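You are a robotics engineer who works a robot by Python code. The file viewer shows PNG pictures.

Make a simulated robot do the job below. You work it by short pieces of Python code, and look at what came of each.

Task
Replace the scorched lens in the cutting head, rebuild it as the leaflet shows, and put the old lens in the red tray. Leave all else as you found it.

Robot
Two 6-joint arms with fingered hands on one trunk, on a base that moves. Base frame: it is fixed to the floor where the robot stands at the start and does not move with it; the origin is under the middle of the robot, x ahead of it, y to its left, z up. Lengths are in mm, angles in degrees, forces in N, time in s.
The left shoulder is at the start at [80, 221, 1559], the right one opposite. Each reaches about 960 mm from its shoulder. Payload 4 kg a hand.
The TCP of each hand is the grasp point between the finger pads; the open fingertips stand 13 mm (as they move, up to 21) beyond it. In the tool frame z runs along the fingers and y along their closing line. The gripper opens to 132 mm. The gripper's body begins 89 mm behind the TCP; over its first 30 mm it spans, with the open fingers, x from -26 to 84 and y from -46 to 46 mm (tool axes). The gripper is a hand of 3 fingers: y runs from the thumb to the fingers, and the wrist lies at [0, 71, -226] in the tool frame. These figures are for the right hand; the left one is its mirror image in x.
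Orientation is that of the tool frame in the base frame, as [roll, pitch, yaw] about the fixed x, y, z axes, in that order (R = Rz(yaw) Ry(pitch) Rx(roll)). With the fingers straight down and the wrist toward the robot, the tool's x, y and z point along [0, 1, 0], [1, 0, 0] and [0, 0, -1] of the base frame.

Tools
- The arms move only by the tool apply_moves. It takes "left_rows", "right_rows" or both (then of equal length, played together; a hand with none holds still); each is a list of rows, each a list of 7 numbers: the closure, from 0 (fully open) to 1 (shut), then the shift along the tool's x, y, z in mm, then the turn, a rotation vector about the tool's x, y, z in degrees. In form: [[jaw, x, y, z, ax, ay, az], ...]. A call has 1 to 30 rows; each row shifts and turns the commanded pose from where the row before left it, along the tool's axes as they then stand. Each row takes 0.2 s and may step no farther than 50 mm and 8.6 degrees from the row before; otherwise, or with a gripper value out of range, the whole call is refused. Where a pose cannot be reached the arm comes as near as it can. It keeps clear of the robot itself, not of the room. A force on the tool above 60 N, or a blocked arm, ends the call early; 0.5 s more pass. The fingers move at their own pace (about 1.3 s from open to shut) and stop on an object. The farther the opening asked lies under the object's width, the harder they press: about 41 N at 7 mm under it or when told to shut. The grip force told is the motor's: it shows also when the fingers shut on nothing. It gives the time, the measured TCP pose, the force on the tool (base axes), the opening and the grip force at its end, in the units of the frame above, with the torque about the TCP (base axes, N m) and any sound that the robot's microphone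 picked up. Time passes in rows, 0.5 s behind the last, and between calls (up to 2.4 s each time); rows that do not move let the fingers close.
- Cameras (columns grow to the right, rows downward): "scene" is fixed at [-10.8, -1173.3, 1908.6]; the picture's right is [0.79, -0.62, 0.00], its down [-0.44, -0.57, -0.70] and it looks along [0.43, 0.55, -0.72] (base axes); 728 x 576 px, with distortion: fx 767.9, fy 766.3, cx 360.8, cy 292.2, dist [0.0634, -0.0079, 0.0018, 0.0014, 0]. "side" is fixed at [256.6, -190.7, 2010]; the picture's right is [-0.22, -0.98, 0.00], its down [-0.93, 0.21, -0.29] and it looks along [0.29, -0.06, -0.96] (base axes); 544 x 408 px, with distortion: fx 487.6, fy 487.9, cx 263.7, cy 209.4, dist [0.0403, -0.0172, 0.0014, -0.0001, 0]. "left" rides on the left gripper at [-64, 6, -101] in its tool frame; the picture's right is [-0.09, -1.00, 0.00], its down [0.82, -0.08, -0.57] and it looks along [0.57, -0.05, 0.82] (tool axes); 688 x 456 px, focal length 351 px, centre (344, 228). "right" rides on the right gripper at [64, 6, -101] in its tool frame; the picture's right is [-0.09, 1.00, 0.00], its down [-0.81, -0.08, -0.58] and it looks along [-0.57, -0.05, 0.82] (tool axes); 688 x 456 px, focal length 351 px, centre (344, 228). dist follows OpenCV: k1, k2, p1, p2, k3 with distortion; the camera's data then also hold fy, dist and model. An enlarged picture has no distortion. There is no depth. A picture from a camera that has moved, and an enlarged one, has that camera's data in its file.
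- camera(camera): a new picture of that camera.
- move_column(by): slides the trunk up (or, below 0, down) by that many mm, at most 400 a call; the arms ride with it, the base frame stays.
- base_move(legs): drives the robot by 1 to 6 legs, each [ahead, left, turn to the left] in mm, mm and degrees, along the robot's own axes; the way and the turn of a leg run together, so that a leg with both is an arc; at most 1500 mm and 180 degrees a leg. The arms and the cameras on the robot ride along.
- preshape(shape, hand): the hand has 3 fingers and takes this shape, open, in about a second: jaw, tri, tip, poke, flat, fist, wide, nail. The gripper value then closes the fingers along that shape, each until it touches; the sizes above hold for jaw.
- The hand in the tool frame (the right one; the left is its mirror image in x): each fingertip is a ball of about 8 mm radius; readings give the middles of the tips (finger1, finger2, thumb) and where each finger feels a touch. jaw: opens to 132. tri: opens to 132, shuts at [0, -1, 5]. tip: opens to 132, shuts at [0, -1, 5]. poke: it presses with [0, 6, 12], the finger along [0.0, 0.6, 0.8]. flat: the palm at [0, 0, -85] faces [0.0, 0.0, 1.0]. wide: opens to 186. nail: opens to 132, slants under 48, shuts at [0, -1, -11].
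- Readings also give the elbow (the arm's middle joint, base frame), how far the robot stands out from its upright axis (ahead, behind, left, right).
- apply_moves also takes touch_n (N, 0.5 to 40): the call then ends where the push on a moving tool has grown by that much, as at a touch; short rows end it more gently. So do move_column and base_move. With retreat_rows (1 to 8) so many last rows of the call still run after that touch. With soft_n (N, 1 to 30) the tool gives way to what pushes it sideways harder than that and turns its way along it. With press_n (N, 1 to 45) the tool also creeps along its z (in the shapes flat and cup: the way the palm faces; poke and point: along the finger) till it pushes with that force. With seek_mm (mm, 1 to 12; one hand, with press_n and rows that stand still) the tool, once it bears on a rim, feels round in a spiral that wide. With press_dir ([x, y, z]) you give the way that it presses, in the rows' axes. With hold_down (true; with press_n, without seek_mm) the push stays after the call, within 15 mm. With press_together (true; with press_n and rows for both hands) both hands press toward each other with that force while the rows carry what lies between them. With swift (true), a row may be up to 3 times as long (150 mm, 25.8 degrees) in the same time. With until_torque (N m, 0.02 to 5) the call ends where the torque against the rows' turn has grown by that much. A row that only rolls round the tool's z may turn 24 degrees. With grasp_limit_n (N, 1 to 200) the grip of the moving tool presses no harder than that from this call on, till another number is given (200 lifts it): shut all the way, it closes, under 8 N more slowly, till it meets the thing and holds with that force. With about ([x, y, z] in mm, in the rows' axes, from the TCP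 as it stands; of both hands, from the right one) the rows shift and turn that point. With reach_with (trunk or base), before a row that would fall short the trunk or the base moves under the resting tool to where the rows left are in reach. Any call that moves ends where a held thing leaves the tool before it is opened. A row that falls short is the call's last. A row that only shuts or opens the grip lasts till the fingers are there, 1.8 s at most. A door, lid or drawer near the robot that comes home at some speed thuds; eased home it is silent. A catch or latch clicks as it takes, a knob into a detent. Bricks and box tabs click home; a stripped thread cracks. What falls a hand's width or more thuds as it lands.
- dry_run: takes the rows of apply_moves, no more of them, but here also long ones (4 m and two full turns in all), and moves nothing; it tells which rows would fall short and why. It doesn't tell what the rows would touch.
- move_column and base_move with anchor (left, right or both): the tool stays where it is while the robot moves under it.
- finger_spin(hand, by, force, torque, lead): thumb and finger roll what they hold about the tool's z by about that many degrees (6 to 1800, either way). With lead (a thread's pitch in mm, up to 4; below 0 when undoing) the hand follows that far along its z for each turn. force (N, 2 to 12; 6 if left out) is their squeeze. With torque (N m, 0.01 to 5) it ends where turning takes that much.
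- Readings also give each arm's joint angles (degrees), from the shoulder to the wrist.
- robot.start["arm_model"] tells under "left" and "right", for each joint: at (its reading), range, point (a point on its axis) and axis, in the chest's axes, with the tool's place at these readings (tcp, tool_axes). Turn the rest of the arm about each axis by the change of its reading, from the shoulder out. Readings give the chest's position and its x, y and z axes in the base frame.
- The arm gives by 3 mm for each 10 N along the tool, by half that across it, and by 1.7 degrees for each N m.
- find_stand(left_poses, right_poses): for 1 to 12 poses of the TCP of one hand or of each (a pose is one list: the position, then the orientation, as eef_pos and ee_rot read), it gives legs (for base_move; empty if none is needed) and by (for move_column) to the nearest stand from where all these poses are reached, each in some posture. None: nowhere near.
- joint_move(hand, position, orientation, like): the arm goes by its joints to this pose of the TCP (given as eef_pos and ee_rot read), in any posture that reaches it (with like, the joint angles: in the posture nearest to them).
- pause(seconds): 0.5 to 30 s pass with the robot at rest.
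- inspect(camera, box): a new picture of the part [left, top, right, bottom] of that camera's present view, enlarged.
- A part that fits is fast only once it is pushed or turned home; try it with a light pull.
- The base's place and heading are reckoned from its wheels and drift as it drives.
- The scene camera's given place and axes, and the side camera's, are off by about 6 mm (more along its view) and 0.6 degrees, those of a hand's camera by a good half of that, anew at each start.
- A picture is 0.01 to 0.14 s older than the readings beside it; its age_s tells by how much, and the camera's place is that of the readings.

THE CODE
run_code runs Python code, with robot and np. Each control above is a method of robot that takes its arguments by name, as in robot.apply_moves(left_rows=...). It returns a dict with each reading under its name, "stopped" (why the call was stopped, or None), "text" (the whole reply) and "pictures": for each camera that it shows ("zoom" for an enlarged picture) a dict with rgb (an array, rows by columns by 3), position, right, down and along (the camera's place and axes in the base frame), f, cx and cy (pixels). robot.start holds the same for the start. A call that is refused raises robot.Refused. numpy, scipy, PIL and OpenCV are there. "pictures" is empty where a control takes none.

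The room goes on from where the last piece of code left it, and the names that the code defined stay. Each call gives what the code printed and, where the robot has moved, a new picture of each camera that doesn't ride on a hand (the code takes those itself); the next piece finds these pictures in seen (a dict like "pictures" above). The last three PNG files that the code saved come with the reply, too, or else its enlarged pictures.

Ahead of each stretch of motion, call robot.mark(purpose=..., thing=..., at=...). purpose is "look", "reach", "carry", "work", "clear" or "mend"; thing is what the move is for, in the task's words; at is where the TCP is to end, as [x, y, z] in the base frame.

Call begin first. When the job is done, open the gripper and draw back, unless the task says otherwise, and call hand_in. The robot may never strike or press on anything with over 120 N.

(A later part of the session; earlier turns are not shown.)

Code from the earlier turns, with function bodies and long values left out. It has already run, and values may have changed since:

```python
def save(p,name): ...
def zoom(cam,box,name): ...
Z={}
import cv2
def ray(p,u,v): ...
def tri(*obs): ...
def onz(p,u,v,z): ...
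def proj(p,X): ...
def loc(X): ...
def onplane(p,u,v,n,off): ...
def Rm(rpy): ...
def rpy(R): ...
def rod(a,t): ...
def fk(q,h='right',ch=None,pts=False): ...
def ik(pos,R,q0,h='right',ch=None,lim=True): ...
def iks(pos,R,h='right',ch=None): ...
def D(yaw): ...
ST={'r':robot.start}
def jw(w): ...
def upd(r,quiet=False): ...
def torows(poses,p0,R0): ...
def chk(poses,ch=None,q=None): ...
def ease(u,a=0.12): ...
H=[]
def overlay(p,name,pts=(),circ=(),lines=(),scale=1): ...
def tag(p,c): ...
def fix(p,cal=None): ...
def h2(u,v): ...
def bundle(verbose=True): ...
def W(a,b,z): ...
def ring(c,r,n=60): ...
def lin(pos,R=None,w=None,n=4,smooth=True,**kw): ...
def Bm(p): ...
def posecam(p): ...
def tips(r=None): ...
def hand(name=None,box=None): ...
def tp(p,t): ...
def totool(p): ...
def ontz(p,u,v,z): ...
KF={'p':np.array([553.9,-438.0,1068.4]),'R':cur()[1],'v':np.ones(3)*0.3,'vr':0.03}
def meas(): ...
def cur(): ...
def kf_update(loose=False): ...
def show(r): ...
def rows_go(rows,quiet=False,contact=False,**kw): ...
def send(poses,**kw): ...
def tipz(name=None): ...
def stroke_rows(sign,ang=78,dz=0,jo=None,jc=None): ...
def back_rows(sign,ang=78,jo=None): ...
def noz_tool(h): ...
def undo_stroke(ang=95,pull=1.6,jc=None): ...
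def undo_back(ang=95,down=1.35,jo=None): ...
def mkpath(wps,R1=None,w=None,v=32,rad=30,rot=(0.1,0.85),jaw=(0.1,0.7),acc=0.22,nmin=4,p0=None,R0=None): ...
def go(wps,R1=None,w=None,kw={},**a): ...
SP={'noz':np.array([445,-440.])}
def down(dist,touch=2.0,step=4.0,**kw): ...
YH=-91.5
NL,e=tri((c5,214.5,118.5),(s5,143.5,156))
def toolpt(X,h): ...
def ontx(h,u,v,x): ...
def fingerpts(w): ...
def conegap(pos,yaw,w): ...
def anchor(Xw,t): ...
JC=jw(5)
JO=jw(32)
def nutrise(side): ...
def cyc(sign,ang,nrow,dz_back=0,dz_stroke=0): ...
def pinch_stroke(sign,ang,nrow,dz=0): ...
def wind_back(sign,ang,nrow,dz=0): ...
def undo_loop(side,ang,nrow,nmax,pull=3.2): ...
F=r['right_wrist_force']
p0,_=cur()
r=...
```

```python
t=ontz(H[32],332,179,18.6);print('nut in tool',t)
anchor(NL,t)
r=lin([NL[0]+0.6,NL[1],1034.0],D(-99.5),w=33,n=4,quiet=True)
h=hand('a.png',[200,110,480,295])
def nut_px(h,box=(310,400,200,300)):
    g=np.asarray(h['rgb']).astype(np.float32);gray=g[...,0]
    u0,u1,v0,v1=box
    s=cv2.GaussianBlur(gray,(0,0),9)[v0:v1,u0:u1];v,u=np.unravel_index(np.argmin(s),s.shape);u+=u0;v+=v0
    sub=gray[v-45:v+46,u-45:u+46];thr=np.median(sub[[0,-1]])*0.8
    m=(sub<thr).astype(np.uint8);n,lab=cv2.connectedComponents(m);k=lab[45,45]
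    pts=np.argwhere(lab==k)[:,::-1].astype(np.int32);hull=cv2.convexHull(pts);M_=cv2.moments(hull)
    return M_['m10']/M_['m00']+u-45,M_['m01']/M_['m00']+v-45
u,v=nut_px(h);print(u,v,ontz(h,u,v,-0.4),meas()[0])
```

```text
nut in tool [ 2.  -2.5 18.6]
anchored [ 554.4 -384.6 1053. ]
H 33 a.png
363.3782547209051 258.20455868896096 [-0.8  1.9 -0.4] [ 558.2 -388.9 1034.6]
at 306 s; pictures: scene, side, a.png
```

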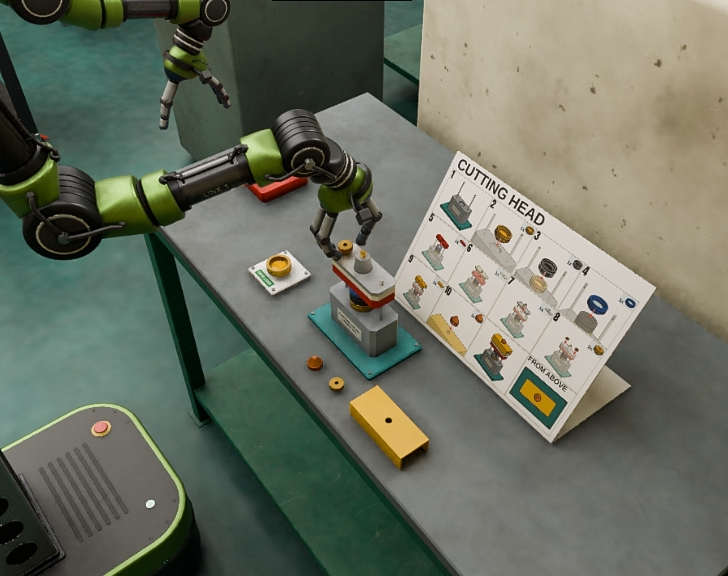

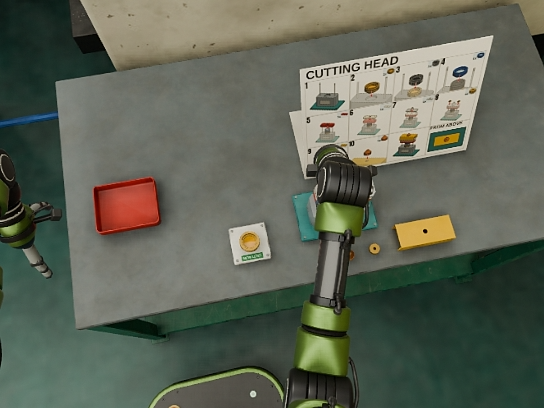

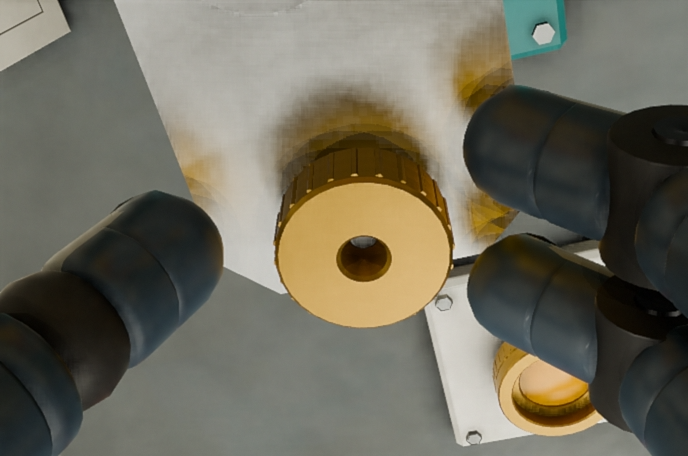

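```python
robot.mark(purpose='work',thing='left thumb nut: unscrew it',at=[NL[0],NL[1],1040])
anchor(NL,[-0.8,1.9,-0.4])
r=rows_go([[JC,-0.7,1.1,0,0,0,0],[JC,0,0,0,0,0,0]],grasp_limit_n=25,contact=True)
r=rows_go([[JC,0,0,0,0,0,-5]]*2,contact=True,quiet=True);print(r['right_torque'],r['right_wrist_force'])
r=rows_go([[JC,0,0,0,0,0,-19]]*2,contact=True,quiet=True);print(r['right_torque'],r['right_wrist_force'],r['right_ee_rot'])
r=rows_go([[JO,0,0,0,0,0,0]],contact=True)
h=hand('a.png',[200,110,480,295]);Z['c7']=tag(zoom('scene',[300,205,400,300],'b.png'),'scene')
```

```text
anchored [ 558.4 -388.1 1034. ]
t 307.3 pos [558.1, -388.4, 1032.6] rot [179.7, -0.1, -99.6] F [0.5, -0.3, 0.1]  T [0.01, 0.06, -0.08] w 17.6 g 24.9
   tips [[11.6, 14.2, 4.5], [-12.2, 16.1, 5.2], [0.0, -15.5, 3.5]] touch [[9.1, 8.3, 3.3], [-8.3, 11.8, 4.3], [-0.6, -10.1, 2.2]] q [20.9, 8.4, 0.0, 95.3, 8.0, -64.5, 167.7] chest z 1582.3
   est [ 557.4 -387.2 1034. ] [179.95, -0.03, -99.51] innov [ 0.4 -1.6 -0.7] [-0.03, 0.28, -0.05]
[0.05, 0.02, -0.21] [2.2, -2.7, 0.1]
[-0.06, -0.03, -0.27] [0.4, 4.7, 0.1] [180.0, -0.4, -52.2]
t 311.4 pos [558.1, -386.6, 1033.7] rot [179.9, -0.4, -52.5] F [-0.1, -0.7, -0.4] [0.11, 0.87, -0.1] T [0.01, -0.04, 0.02] w 32.1 g 0.0
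   tips [[11.8, 24.0, 4.9], [-12.2, 24.8, 5.2], [-0.9, -24.5, 4.1]] touch None q [26.4, 13.3, 0.0, 88.8, 35.4, -83.1, 117.6] chest z 1583.2
   est [ 557.4 -387.2 1034. ] [179.94, 0.02, -51.51] innov [-0.1  1.2 -0.6] [-0.3, -0.12, -0.94]
H 34 a.png
at 311 s; pictures: scene, side, a.png, b.png
```

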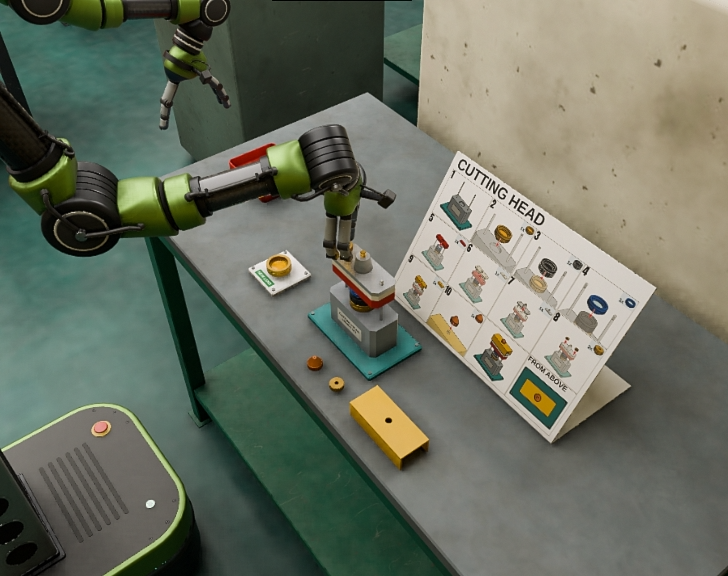

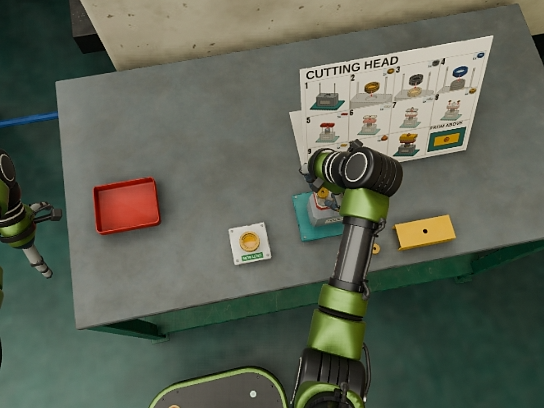

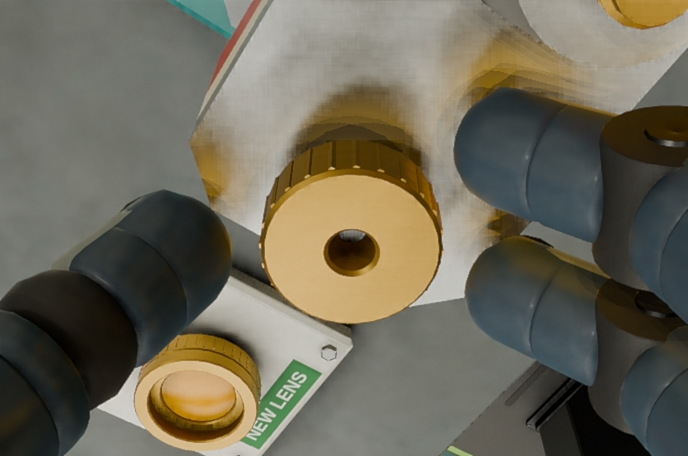

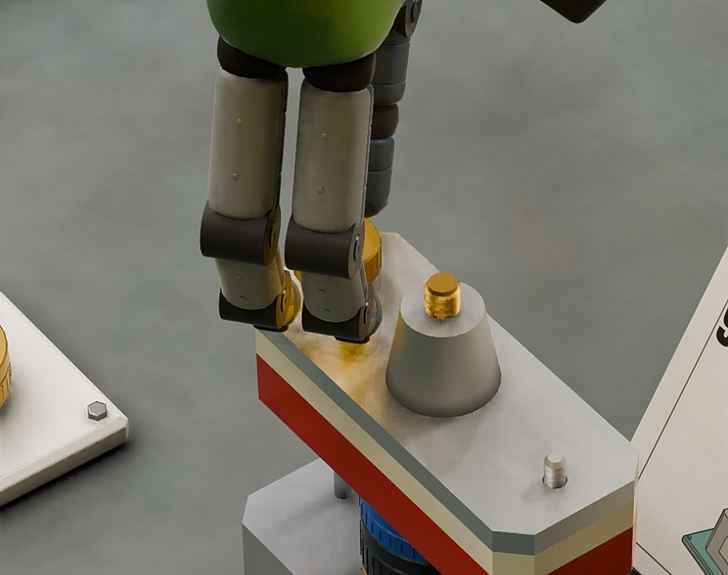

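```python
r=rows_go([[JO,0,0,0.3,0,0,24]]*2,quiet=True);nutrise('L');save(ST['zp'],'b.png')
JC=jw(0)
r=rows_go([[JC,0,0,0,0,0,0],[JC,0,0,0,0,0,0]],grasp_limit_n=38,contact=True)
hand('c.png',[200,110,480,295])
for a in (-12,-18,-18):
    r=rows_go([[JC,0,0,0,0,0,a]],contact=True,quiet=True);print(r['right_torque'],r['right_wrist_force'],r['right_ee_rot'],r['right_grasp_force'],r.get('right_touch'))
h=hand('a.png',[200,110,480,295])
```

```text
nut L rise 0.05 du 0 score 0.96
t 314.0 pos [559.0, -386.9, 1031.5] rot [-180.0, 0.0, -99.8] F [3.8, -0.2, 0.1] [0.63, -0.16, 0.02] T [0.02, 0.04, -0.06] w 16.6 g 37.7
   tips [[12.0, 13.7, 4.6], [-12.3, 14.9, 3.6], [0.5, -14.2, 2.8]] touch [[8.0, 10.1, 4.9], [-6.9, 12.2, 3.8], [-0.2, -8.6, 2.6]] q [20.9, 8.3, 0.0, 95.2, 8.0, -64.0, 168.0] chest z 1583.3
   est [ 557.4 -387.4 1033.4] [179.98, 0.0, -99.57] innov [ 1.5  0.2 -2.2] [0.0, -0.02, -0.2]
H 35 c.png
[0.01, 0.05, -0.18] [4.2, 0.5, -0.2] [-180.0, -0.3, -87.9] 38.0 [[8.9, 10.4, 5.4], [-7.9, 12.0, 4.4], [-0.1, -9.0, 3.3]]
[-0.02, 0.06, -0.04] [4.9, 4.5, -0.4] [179.7, -0.2, -69.8] 38.0 [[8.2, 9.8, 4.1], [-8.0, 11.6, 4.8], [0.3, -9.5, 2.7]]
[0.03, 0.01, -0.01] [2.8, 4.8, 0.6] [179.8, 0.0, -51.7] 38.2 [[7.9, 9.4, 4.8], [-7.7, 10.7, 3.8], [0.4, -8.5, 2.4]]
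H 36 a.png
at 316 s; pictures: scene, side, b.png, c.png, a.png
```

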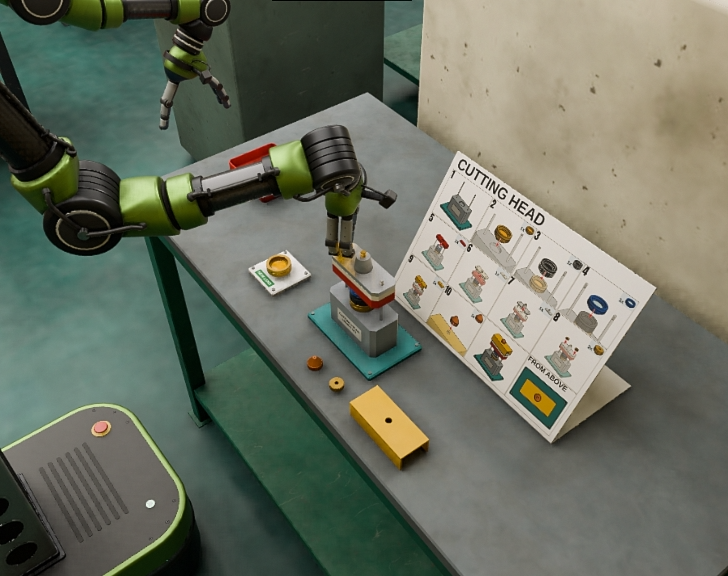

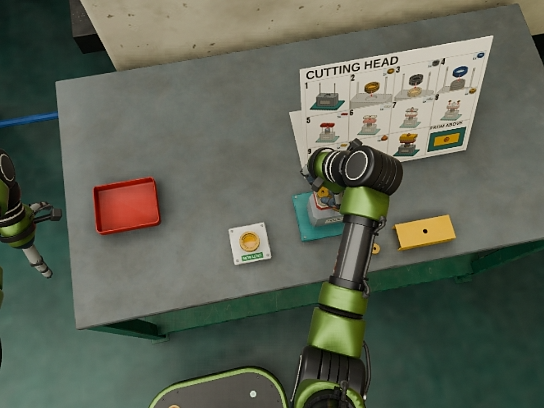

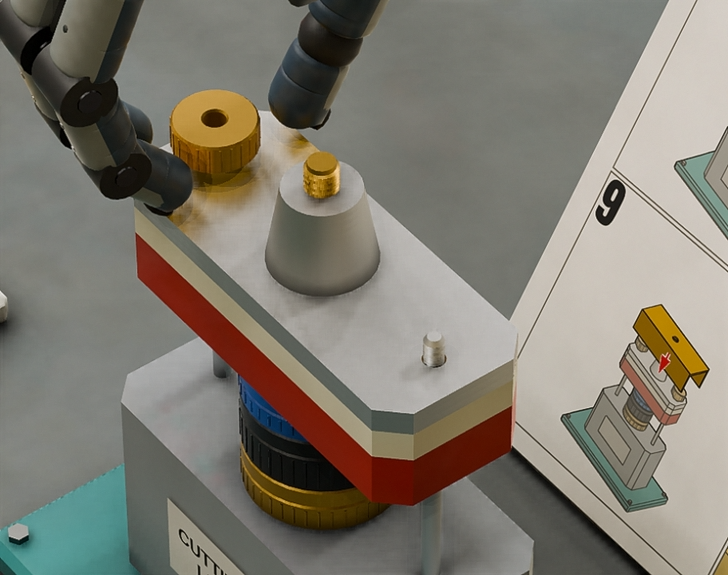

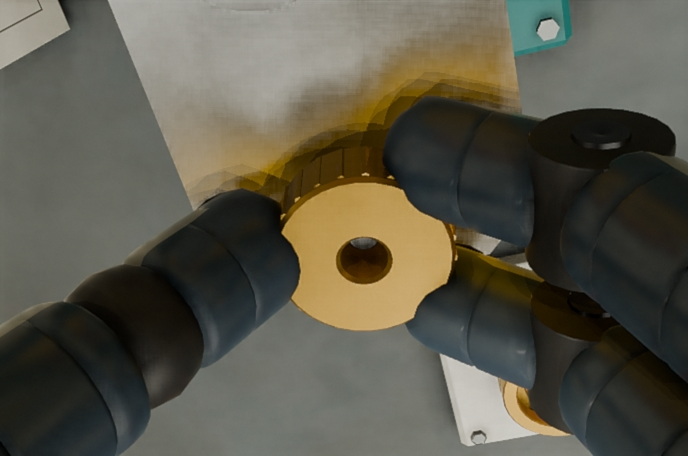

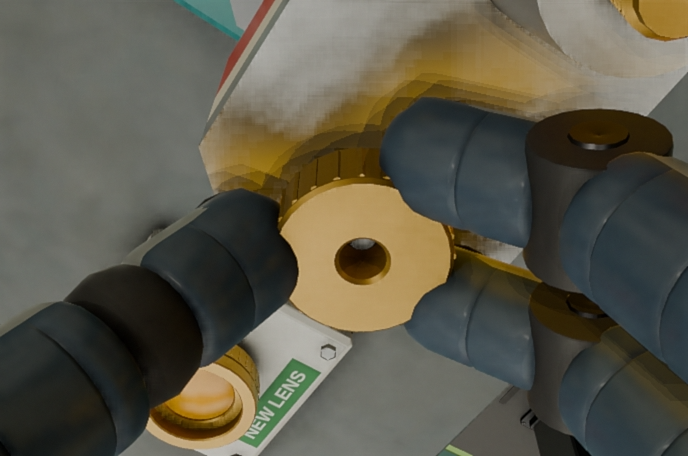

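```python
JC=jw(5)
r=rows_go(wind_back(-1,48,2,-0.3),quiet=True);rise=nutrise('L')
while rise<4.2:
    n=int(min(5,np.ceil((4.6-rise)/0.13)))
    r=rows_go((pinch_stroke(-1,48,2,-0.13)+wind_back(-1,48,2,0.0))*n,grasp_limit_n=12,quiet=True)
    new=nutrise('L');print(r['right_wrist_force'],r.get('right_touch'),cur()[0],r['stopped'])
    if r['stopped'] or new-rise<0.06*n: rise=new;break
    rise=new
h=hand('a.png',[200,110,480,295]);save(ST['zp'],'b.png')
```

```text
nut L rise 0.16 du 0 score 0.95
nut L rise 0.79 du 0 score 0.97
[0.5, -0.3, -0.3] None [ 557.7 -387.6 1034.4] None
nut L rise 1.45 du 0 score 0.96
[-0.2, -0.7, -0.8] None [ 557.6 -387.4 1035.1] None
nut L rise 2.04 du 0 score 0.95
[-0.2, -0.6, -0.2] None [ 557.5 -387.7 1035.9] None
nut L rise 2.68 du 0 score 0.97
[-0.5, -0.6, -0.3] None [ 557.5 -387.8 1036.8] None
nut L rise 3.33 du 0 score 0.96
[0.2, -1.0, -0.2] None [ 557.5 -388.  1037.7] None
nut L rise 3.94 du 0 score 0.95
[-0.5, -0.1, 0.1] None [ 557.4 -387.9 1038.6] None
nut L rise 4.59 du 0 score 0.95
[0.7, 0.1, -0.6] None [ 557.5 -387.7 1039.6] None
H 37 a.png
at 424 s; pictures: scene, side, a.png, b.png
```

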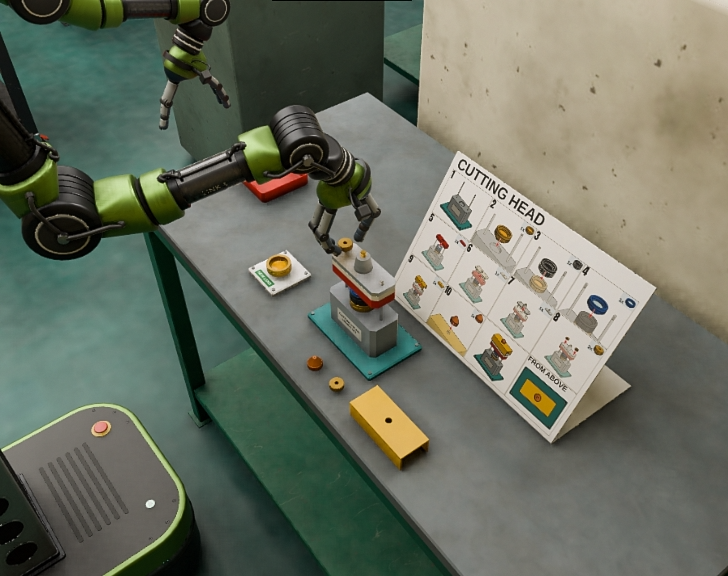

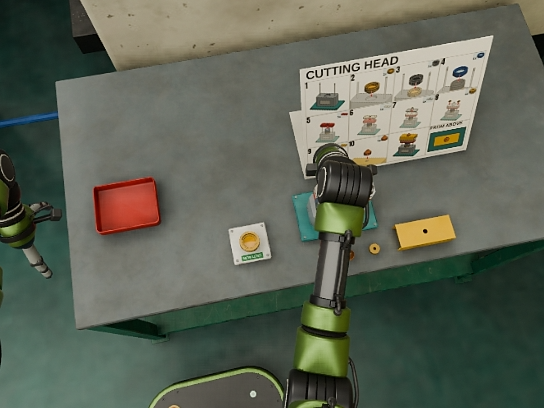

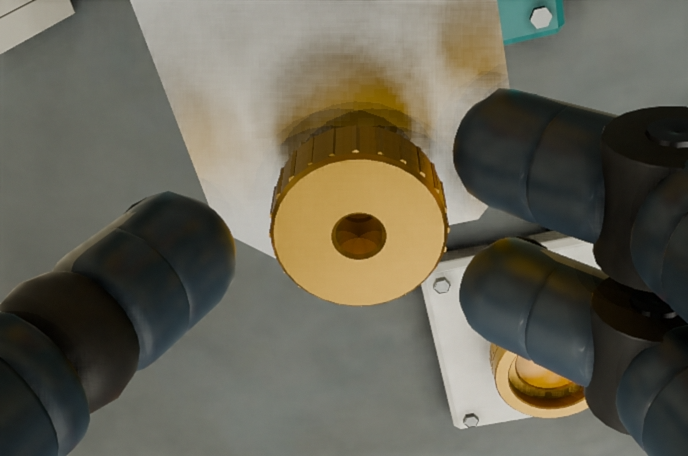

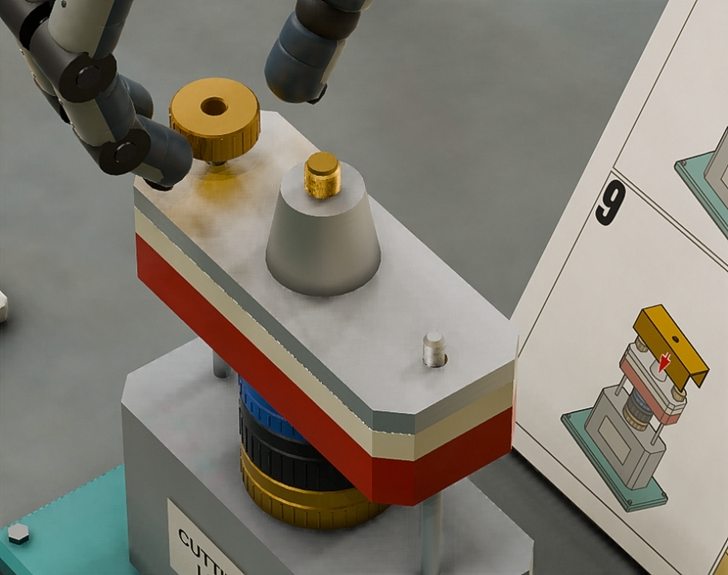

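```python
print(meas()[0],ST['r']['chest position'],robot.dry_run(right_rows=[[JO,0,0,0,0,0,0]])['text'])
u,v=nut_px(H[37]);print(u,v,ontz(H[37],u,v,4.5))
r=rows_go([[JO,0,0.5,4.5,0,0,0]],quiet=True);KF['v']+=4;kf_update();print(cur()[0],meas()[0])
h=hand('b.png',[200,110,480,295]);print(nut_px(h))
```

```text
[ 557.9 -386.9 1041.4] [4.1, -1.1, 1582.6] every row is in reach
right fingertips at the last pose, as now bent (base frame): [[532.0, -396.0, 1036.0], [536.0, -372.0, 1036.0], [581.0, -392.0, 1037.0]]
358.46691480562447 235.7226633581472 [-0.1  1.3  4.5]
[ 556.6 -388.3 1036.8] [ 556.6 -388.4 1037. ]
H 38 b.png
(np.float64(348.8803869832893), np.float64(265.571919724954))
at 425 s; pictures: scene, side, b.png
```

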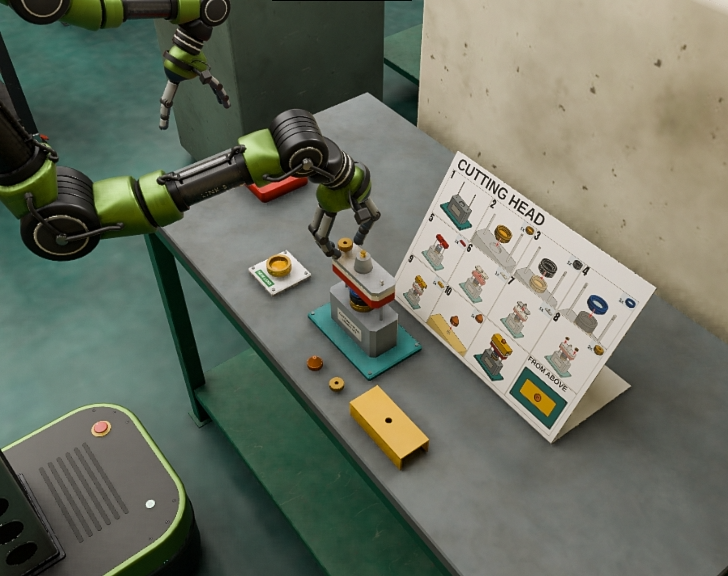

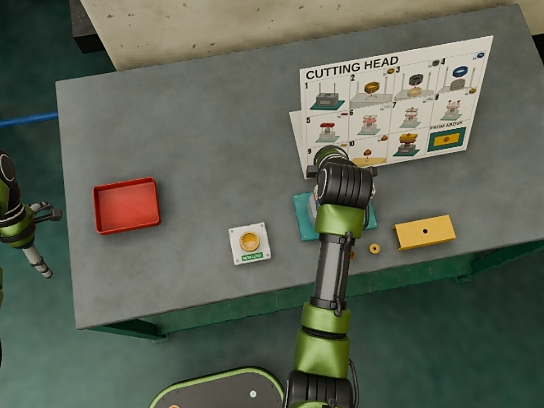

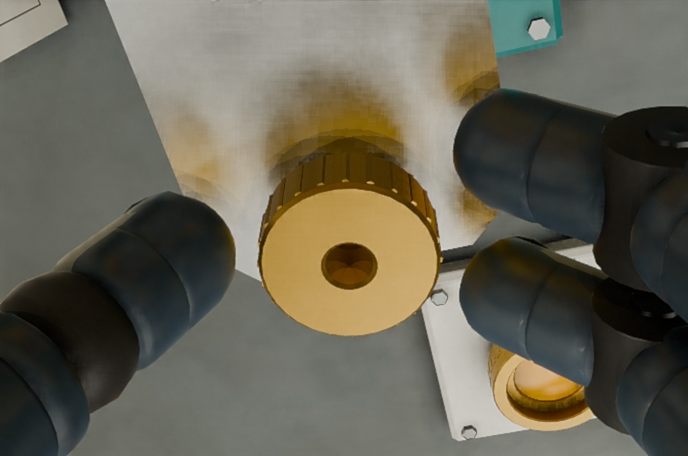

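```python
print(undo_loop('L',48,2,8,pull=3.6))
show(ST['r']);h=hand('a.png',[200,110,480,295]);print(nut_px(h))
Z['c8']=tag(zoom('scene',[300,205,400,300],'b.png'),'scene')
```

```text
0 [2.71, 3.73, -4.6] 18.4 z 1036.7 1040.4 None
nut L rise 4.7 du 0 score 0.95
1 [2.71, 3.34, -4.03] 13.7 z 1037.6 1040.4 None
nut L rise 4.84 du 0 score 0.96
2 [2.63, 3.87, -3.28] 14.5 z 1037.9 1040.7 None
nut L rise 4.96 du 0 score 0.96
3 [0.37, 1.37, -0.54] 18.0 z 1039.8 1040.6 None
True
t 440.8 pos [557.1, -388.7, 1040.8] rot [-179.9, -0.2, -51.6] F [-0.9, -0.3, 0.3] [0.37, 1.37, -0.54] T [-0.03, -0.01, -0.02] w 18.0 g 8.5
   tips [[12.4, 14.5, 4.3], [-11.6, 14.9, 4.4], [-0.5, -16.3, 3.2]] touch [[6.3, 11.1, 4.6], [-6.5, 10.7, 5.4], [0.5, -9.8, 3.8]] q [26.7, 13.6, 0.0, 89.4, 35.9, -84.6, 117.2] chest z 1582.3
H 39 a.png
(np.float64(358.92944564434845), np.float64(264.2952563794896))
at 441 s; pictures: scene, side, a.png, b.png
```

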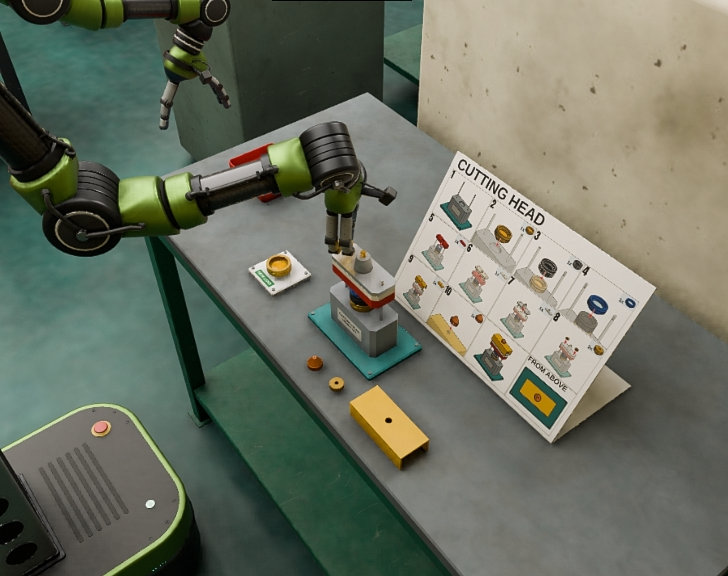

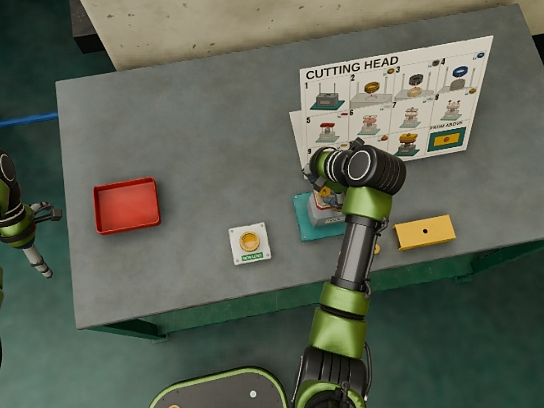

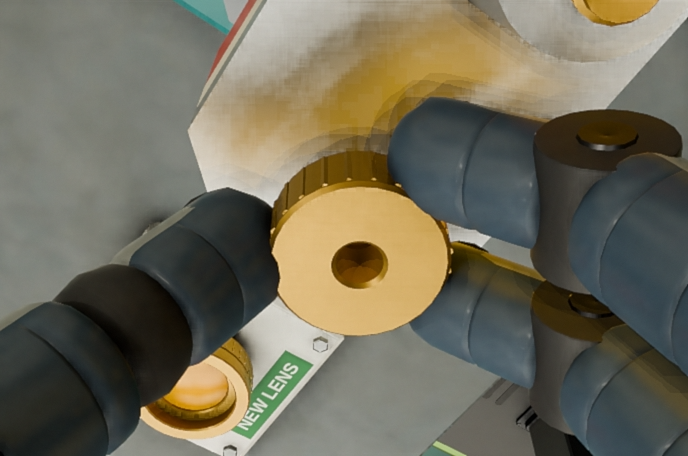

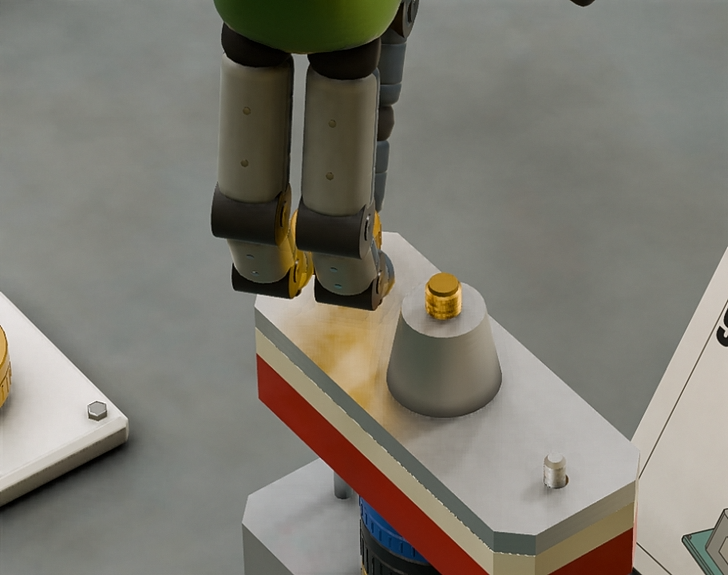

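```python
robot.mark(purpose='carry',thing='left thumb nut: set it on the table',at=[447,-375,865])
p0,_=cur()
r=go([[p0[0],p0[1],1068],[447,-375,1068],[447,-375,875]],D(-70),rad=[12,50],rot=(0.08,0.6),v=30)
h=hand('b.png',[200,110,480,295]);print(nut_px(h))
if r['right_gripper_width']>13:
    r=down(16,step=4)
    SP['L_pose']=cur()
h=hand('a.png',[200,110,480,295])
Z['c9']=tag(zoom('scene',[325,225,415,320],'c.png'),'scene')
```

```text
t 444.2 pos [444.6, -375.3, 874.6] rot [179.5, 0.0, -70.1] F [0.0, 0.1, -0.5]  T [0.0, -0.01, -0.01] w 16.4 g 8.6
   tips [[12.4, 14.5, 4.3], [-11.6, 14.9, 4.4], [-0.2, -17.3, 4.0]] touch [[7.1, 10.4, 4.0], [-7.0, 11.4, 5.3], [0.8, -10.2, 4.1]] q [30.8, -2.9, 0.0, 81.5, 36.1, -56.6, 114.9] chest z 1583.1
   est [ 446.4 -375.3  874.7] [179.85, -0.0, -70.03] innov [-1.4 -0.7 -0.9] [-0.19, 0.49, -0.1]
H 40 b.png
(np.float64(357.4807753415952), np.float64(262.9933269780744))
t 445.7 pos [446.4, -375.4, 864.1] rot [179.6, 0.0, -70.2] F [0.9, 0.3, 0.7]  T [0.0, 0.02, -0.02] w 16.9 g 9.5
   tips [[11.5, 14.0, 4.5], [-11.6, 14.9, 4.4], [0.4, -16.2, 4.0]] touch [[7.2, 10.2, 4.0], [-7.9, 10.3, 5.1], [0.5, -10.4, 5.5]] q [30.7, -2.3, 0.0, 79.1, 36.8, -55.1, 113.7] chest z 1583.0
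   STOP stopped in row 4 (right hand): the force on the tool changed by as much as was asked; the commanded pose now lies on the row's line, as far along as the tool got
   est [ 446.3 -375.3  864. ] [179.78, -0.01, -70.06] innov [-0.1 -0.1  5.4] [-0.13, 0.29, -0.14]
H 41 a.png
at 446 s; pictures: scene, side, b.png, a.png, c.png
```

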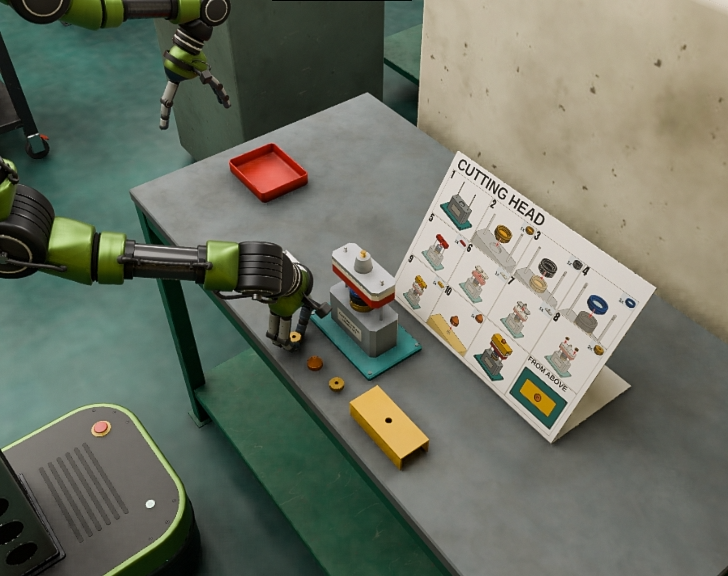

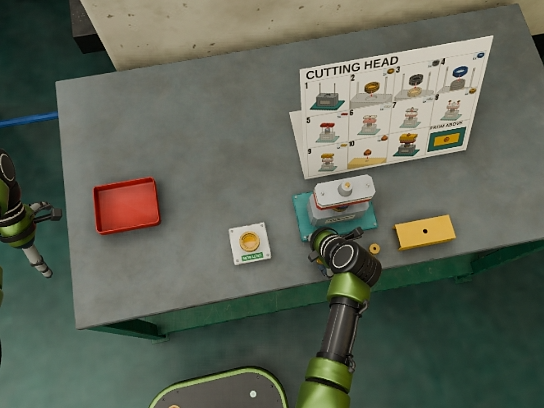

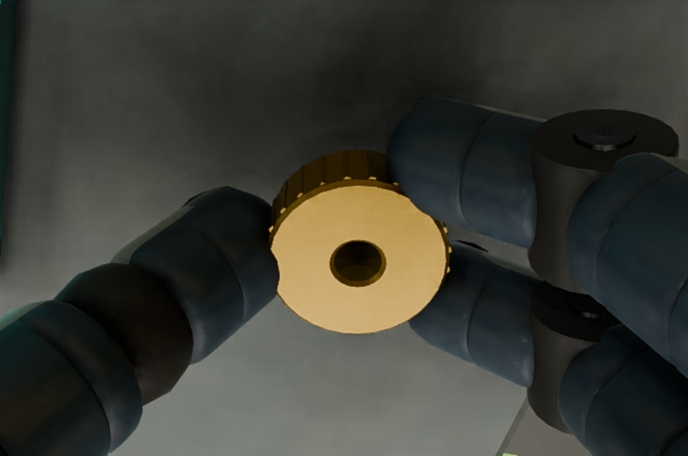

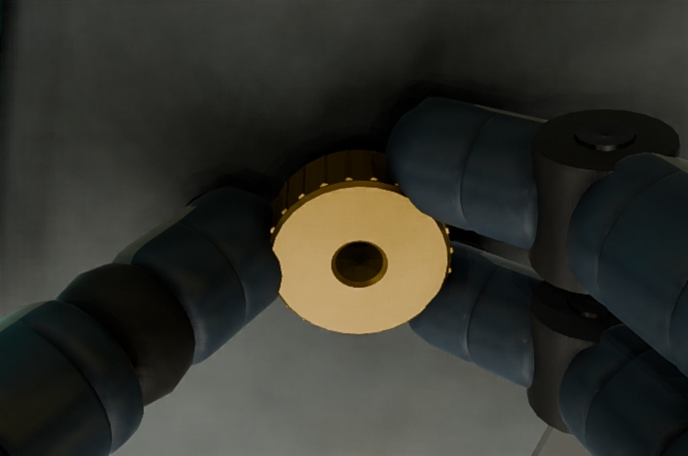

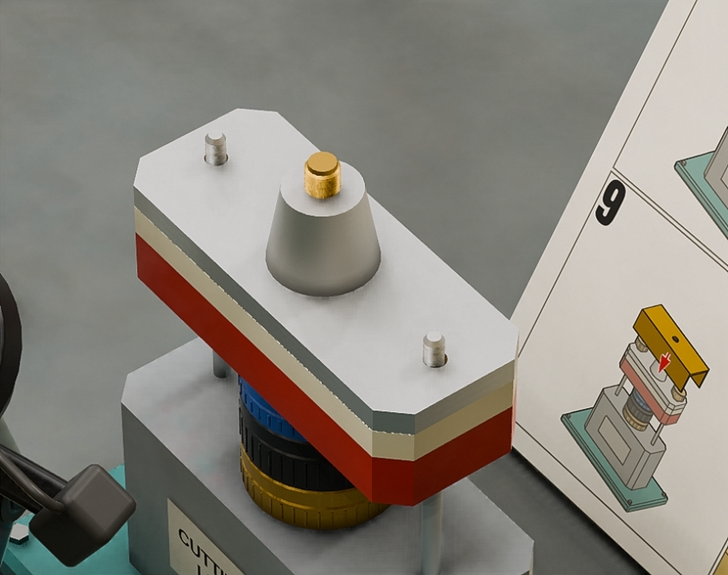

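```python
robot.mark(purpose='clear',thing='left thumb nut',at=[447,-375,900])
r=rows_go([[jw(38),0,0,-0.6,0,0,0],[jw(38),0,0,0,0,0,0]],quiet=True)
SP['L_h']=hand('b.png',[200,110,480,295]);print(nut_px(SP['L_h']))
robot.mark(purpose='reach',thing='red, cream and grey plates',at=[555.5,-437.5,997])
p0,_=cur()
r=go([[p0[0],p0[1],1000],[470,-410,1092],[555.5,-437.5,1092],[555.5,-437.5,1040]],D(YH),w=70,rad=[40,40,22],rot=(0.2,0.7),jaw=(0.3,0.7),v=36)
h=hand();
def plate_lines(z,dx=0,dy=0):
    c=[(-25,-55.5),(-25,55.5),(-16.7,64),(16.7,64),(25,55.5),(25,-55.5),(16.7,-64),(-16.7,-64),(-25,-55.5)]
    return [W(a+dx,b+dy,z) for a,b in c]
overlay(fix(h),'a.png',lines=[plate_lines(1018.5),ring(W(0,0,1054.3),4),ring(W(0,50.45,1026),2),ring(W(0,-50.45,1026),2)],scale=2)
```

```text
H 42 b.png
(np.float64(356.58500957854403), np.float64(259.477809706258))
t 450.3 pos [553.9, -435.6, 1041.0] rot [-180.0, -0.1, -91.2] F [0.7, 0.6, 0.6]  T [0.02, 0.0, 0.02] w 69.4 g 0.0
   tips [[12.1, 42.8, 4.8], [-12.0, 43.5, 5.2], [0.4, -44.2, 3.6]] touch None q [28.0, 11.6, 0.0, 92.2, 18.2, -67.7, 151.8] chest z 1582.5
   est [ 554.9 -437.  1040.2] [-180.0, -0.02, -91.42] innov [-1.3  1.3  0.5] [-0.08, -0.01, 0.27]
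H 43 None
at 450 s; pictures: scene, side, b.png, a.png
```

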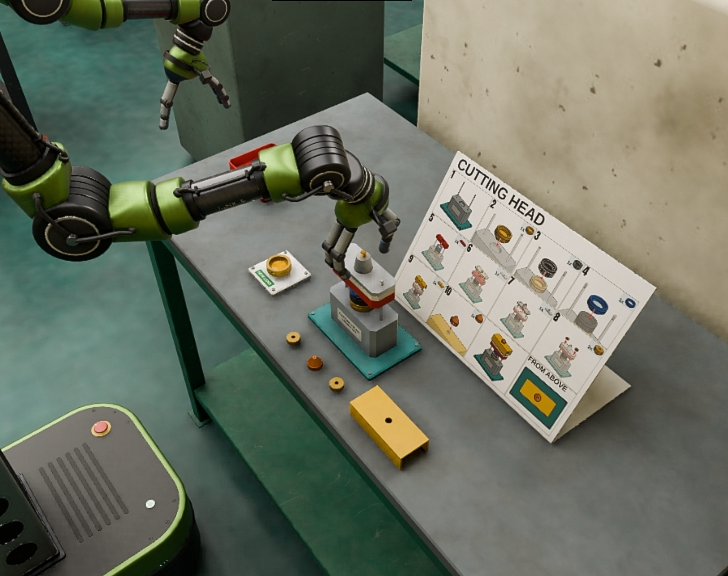

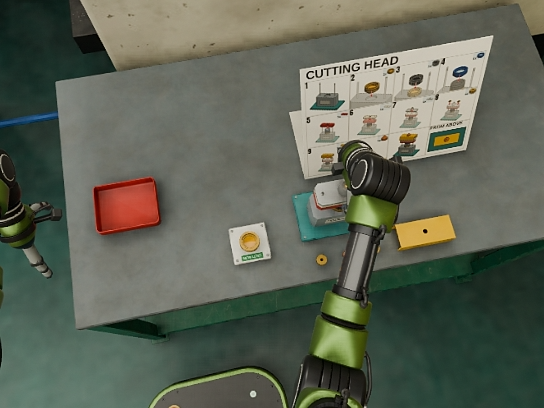

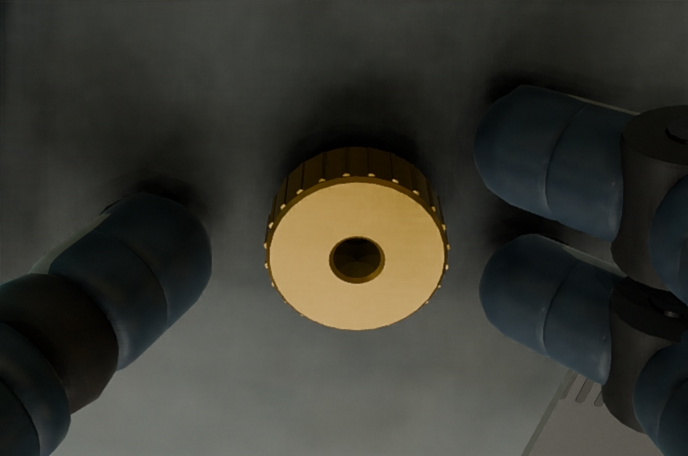

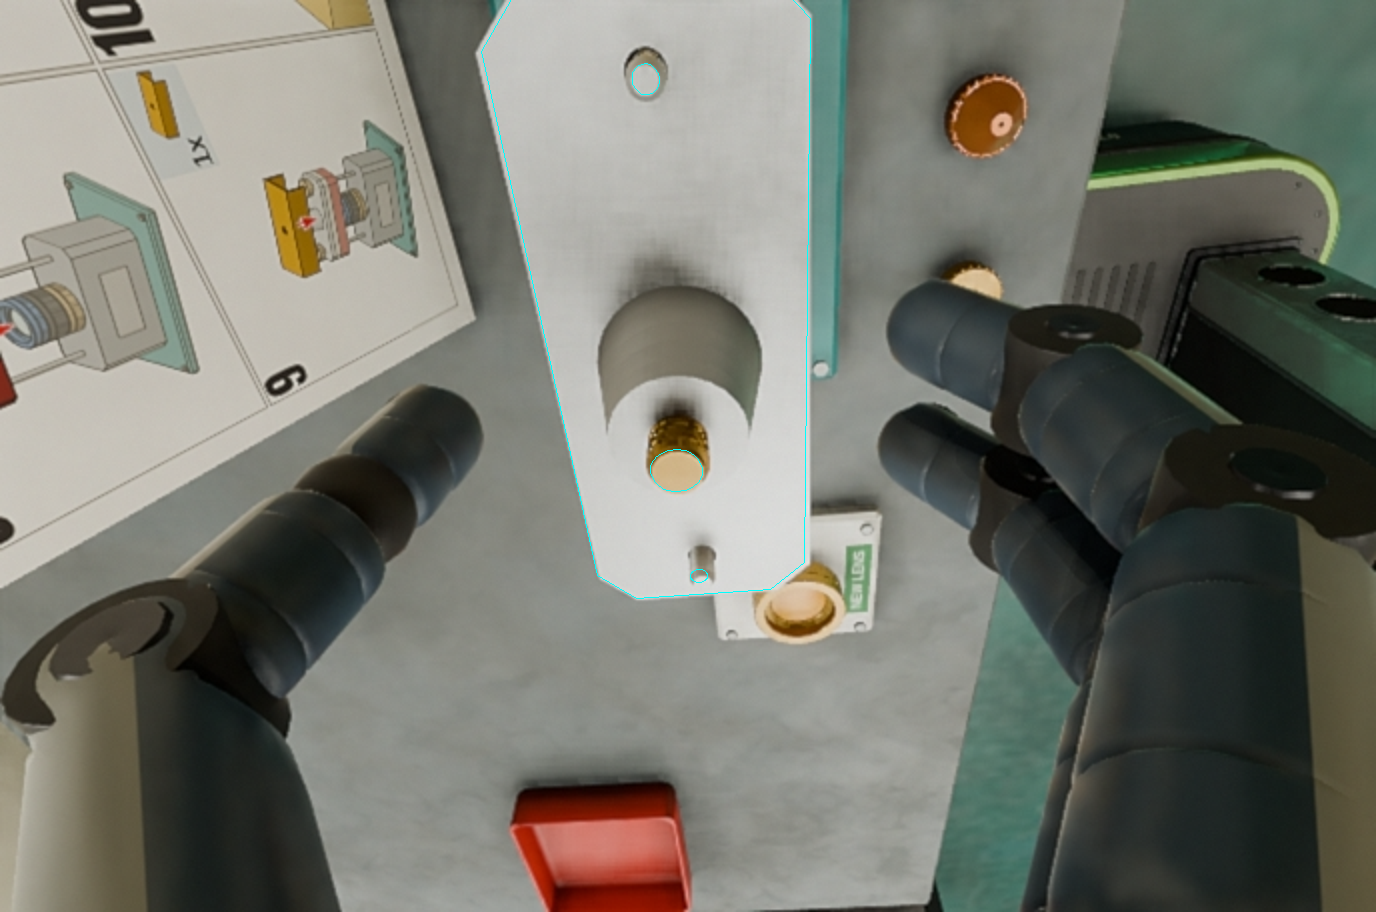

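```python
r=lin([555.5,-437.5,996.3],D(YH),w=66,n=5,quiet=True)
r=rows_go([[jw(25),0,0,0,0,0,0]]*3,grasp_limit_n=32,contact=True)
PL=dict(pose=cur());PL['h0']=hand('a.png')
PL['c0']=tag(zoom('scene',[315,215,415,320],'b.png'),'scene')
```

```text
t 453.0 pos [554.9, -436.1, 997.3] rot [179.9, -0.1, -91.2] F [0.5, 0.6, 0.2] [-0.3, -0.09, 0.41] T [-0.02, 0.07, -0.02] w 43.5 g 32.0
   tips [[12.3, 31.4, 6.1], [-12.8, 31.0, 5.2], [0.1, -30.1, 2.9]] touch [[12.3, 25.7, 6.1], [-11.8, 25.7, 5.0], [-0.2, -24.5, 2.9]] q [27.9, 11.2, 0.0, 85.4, 19.2, -61.0, 149.3] chest z 1582.5
   est [ 555.3 -437.3  996.5] [-179.99, -0.04, -91.42] innov [-0.6  1.1  0.6] [-0.02, 0.13, 0.2]
H 44 a.png
at 453 s; pictures: scene, side, a.png, b.png
```

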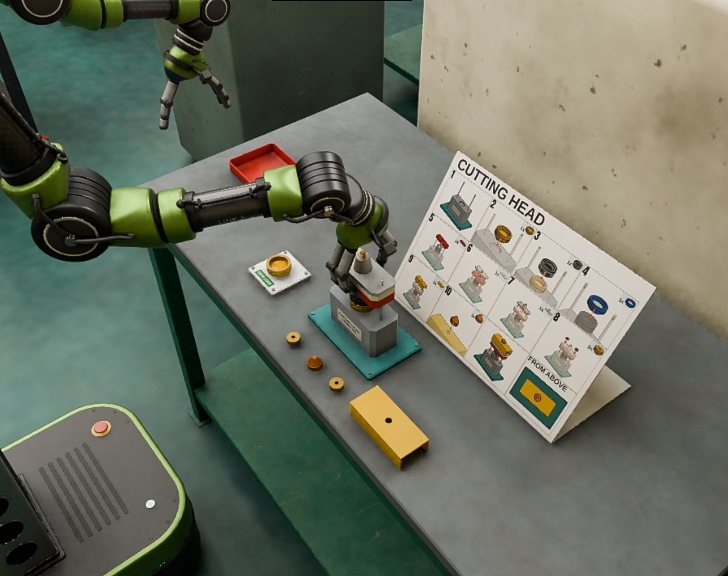

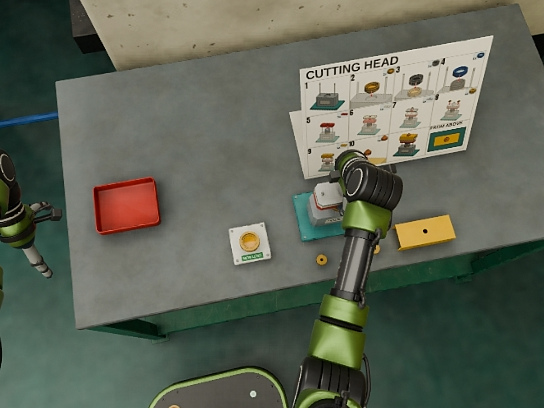

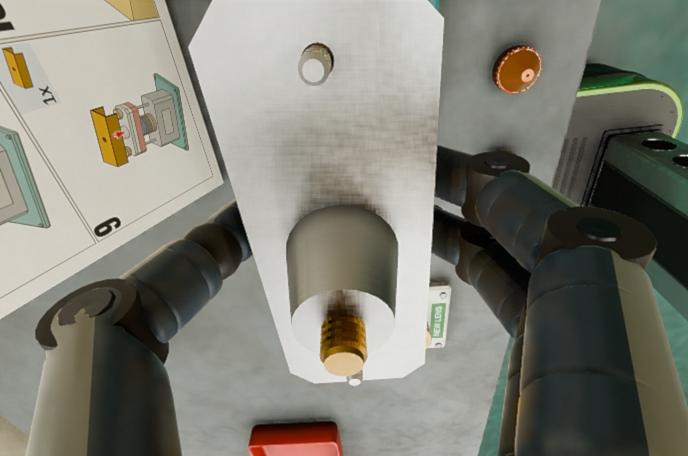

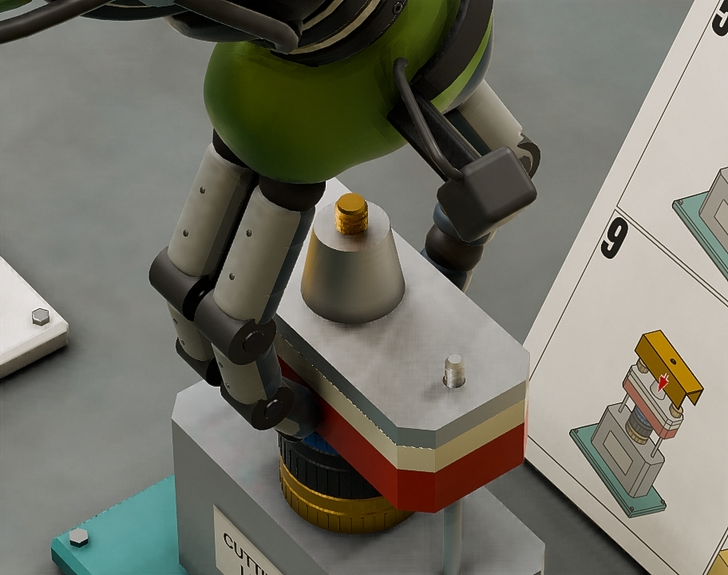

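```python
robot.mark(purpose='carry',thing='red, cream and grey plates: set them on the table',at=[645,-250,864])
r=rows_go([[ST['jaw'],0,0,-4,0,0,0]]*8+[[ST['jaw'],0,0,0,0,0,0]]*2,touch_n=14,contact=True)
PL['h1']=hand('a.png');PL['c1']=tag(zoom('scene',[315,205,415,310],'b.png'),'scene');PL['pose1']=cur()
```

```text
t 455.2 pos [555.4, -437.1, 1027.5] rot [-180.0, -0.1, -91.2] F [1.4, 3.3, -5.5] [1.66, 2.11, -6.15] T [0.01, -0.04, -0.03] w 43.9 g 32.5
   tips [[12.3, 31.4, 6.1], [-12.8, 31.0, 5.2], [0.1, -30.1, 2.9]] touch [[11.9, 26.0, 5.9], [-11.7, 26.0, 4.4], [-0.4, -24.0, 3.4]] q [28.1, 11.3, 0.0, 90.4, 18.6, -65.7, 151.0] chest z 1582.5
   est [ 555.3 -437.3 1028.5] [-179.99, -0.04, -91.42] innov [-0.5 -0.1 -1. ] [-0.05, -0.0, 0.15]
H 45 a.png
at 455 s; pictures: scene, side, a.png, b.png
```

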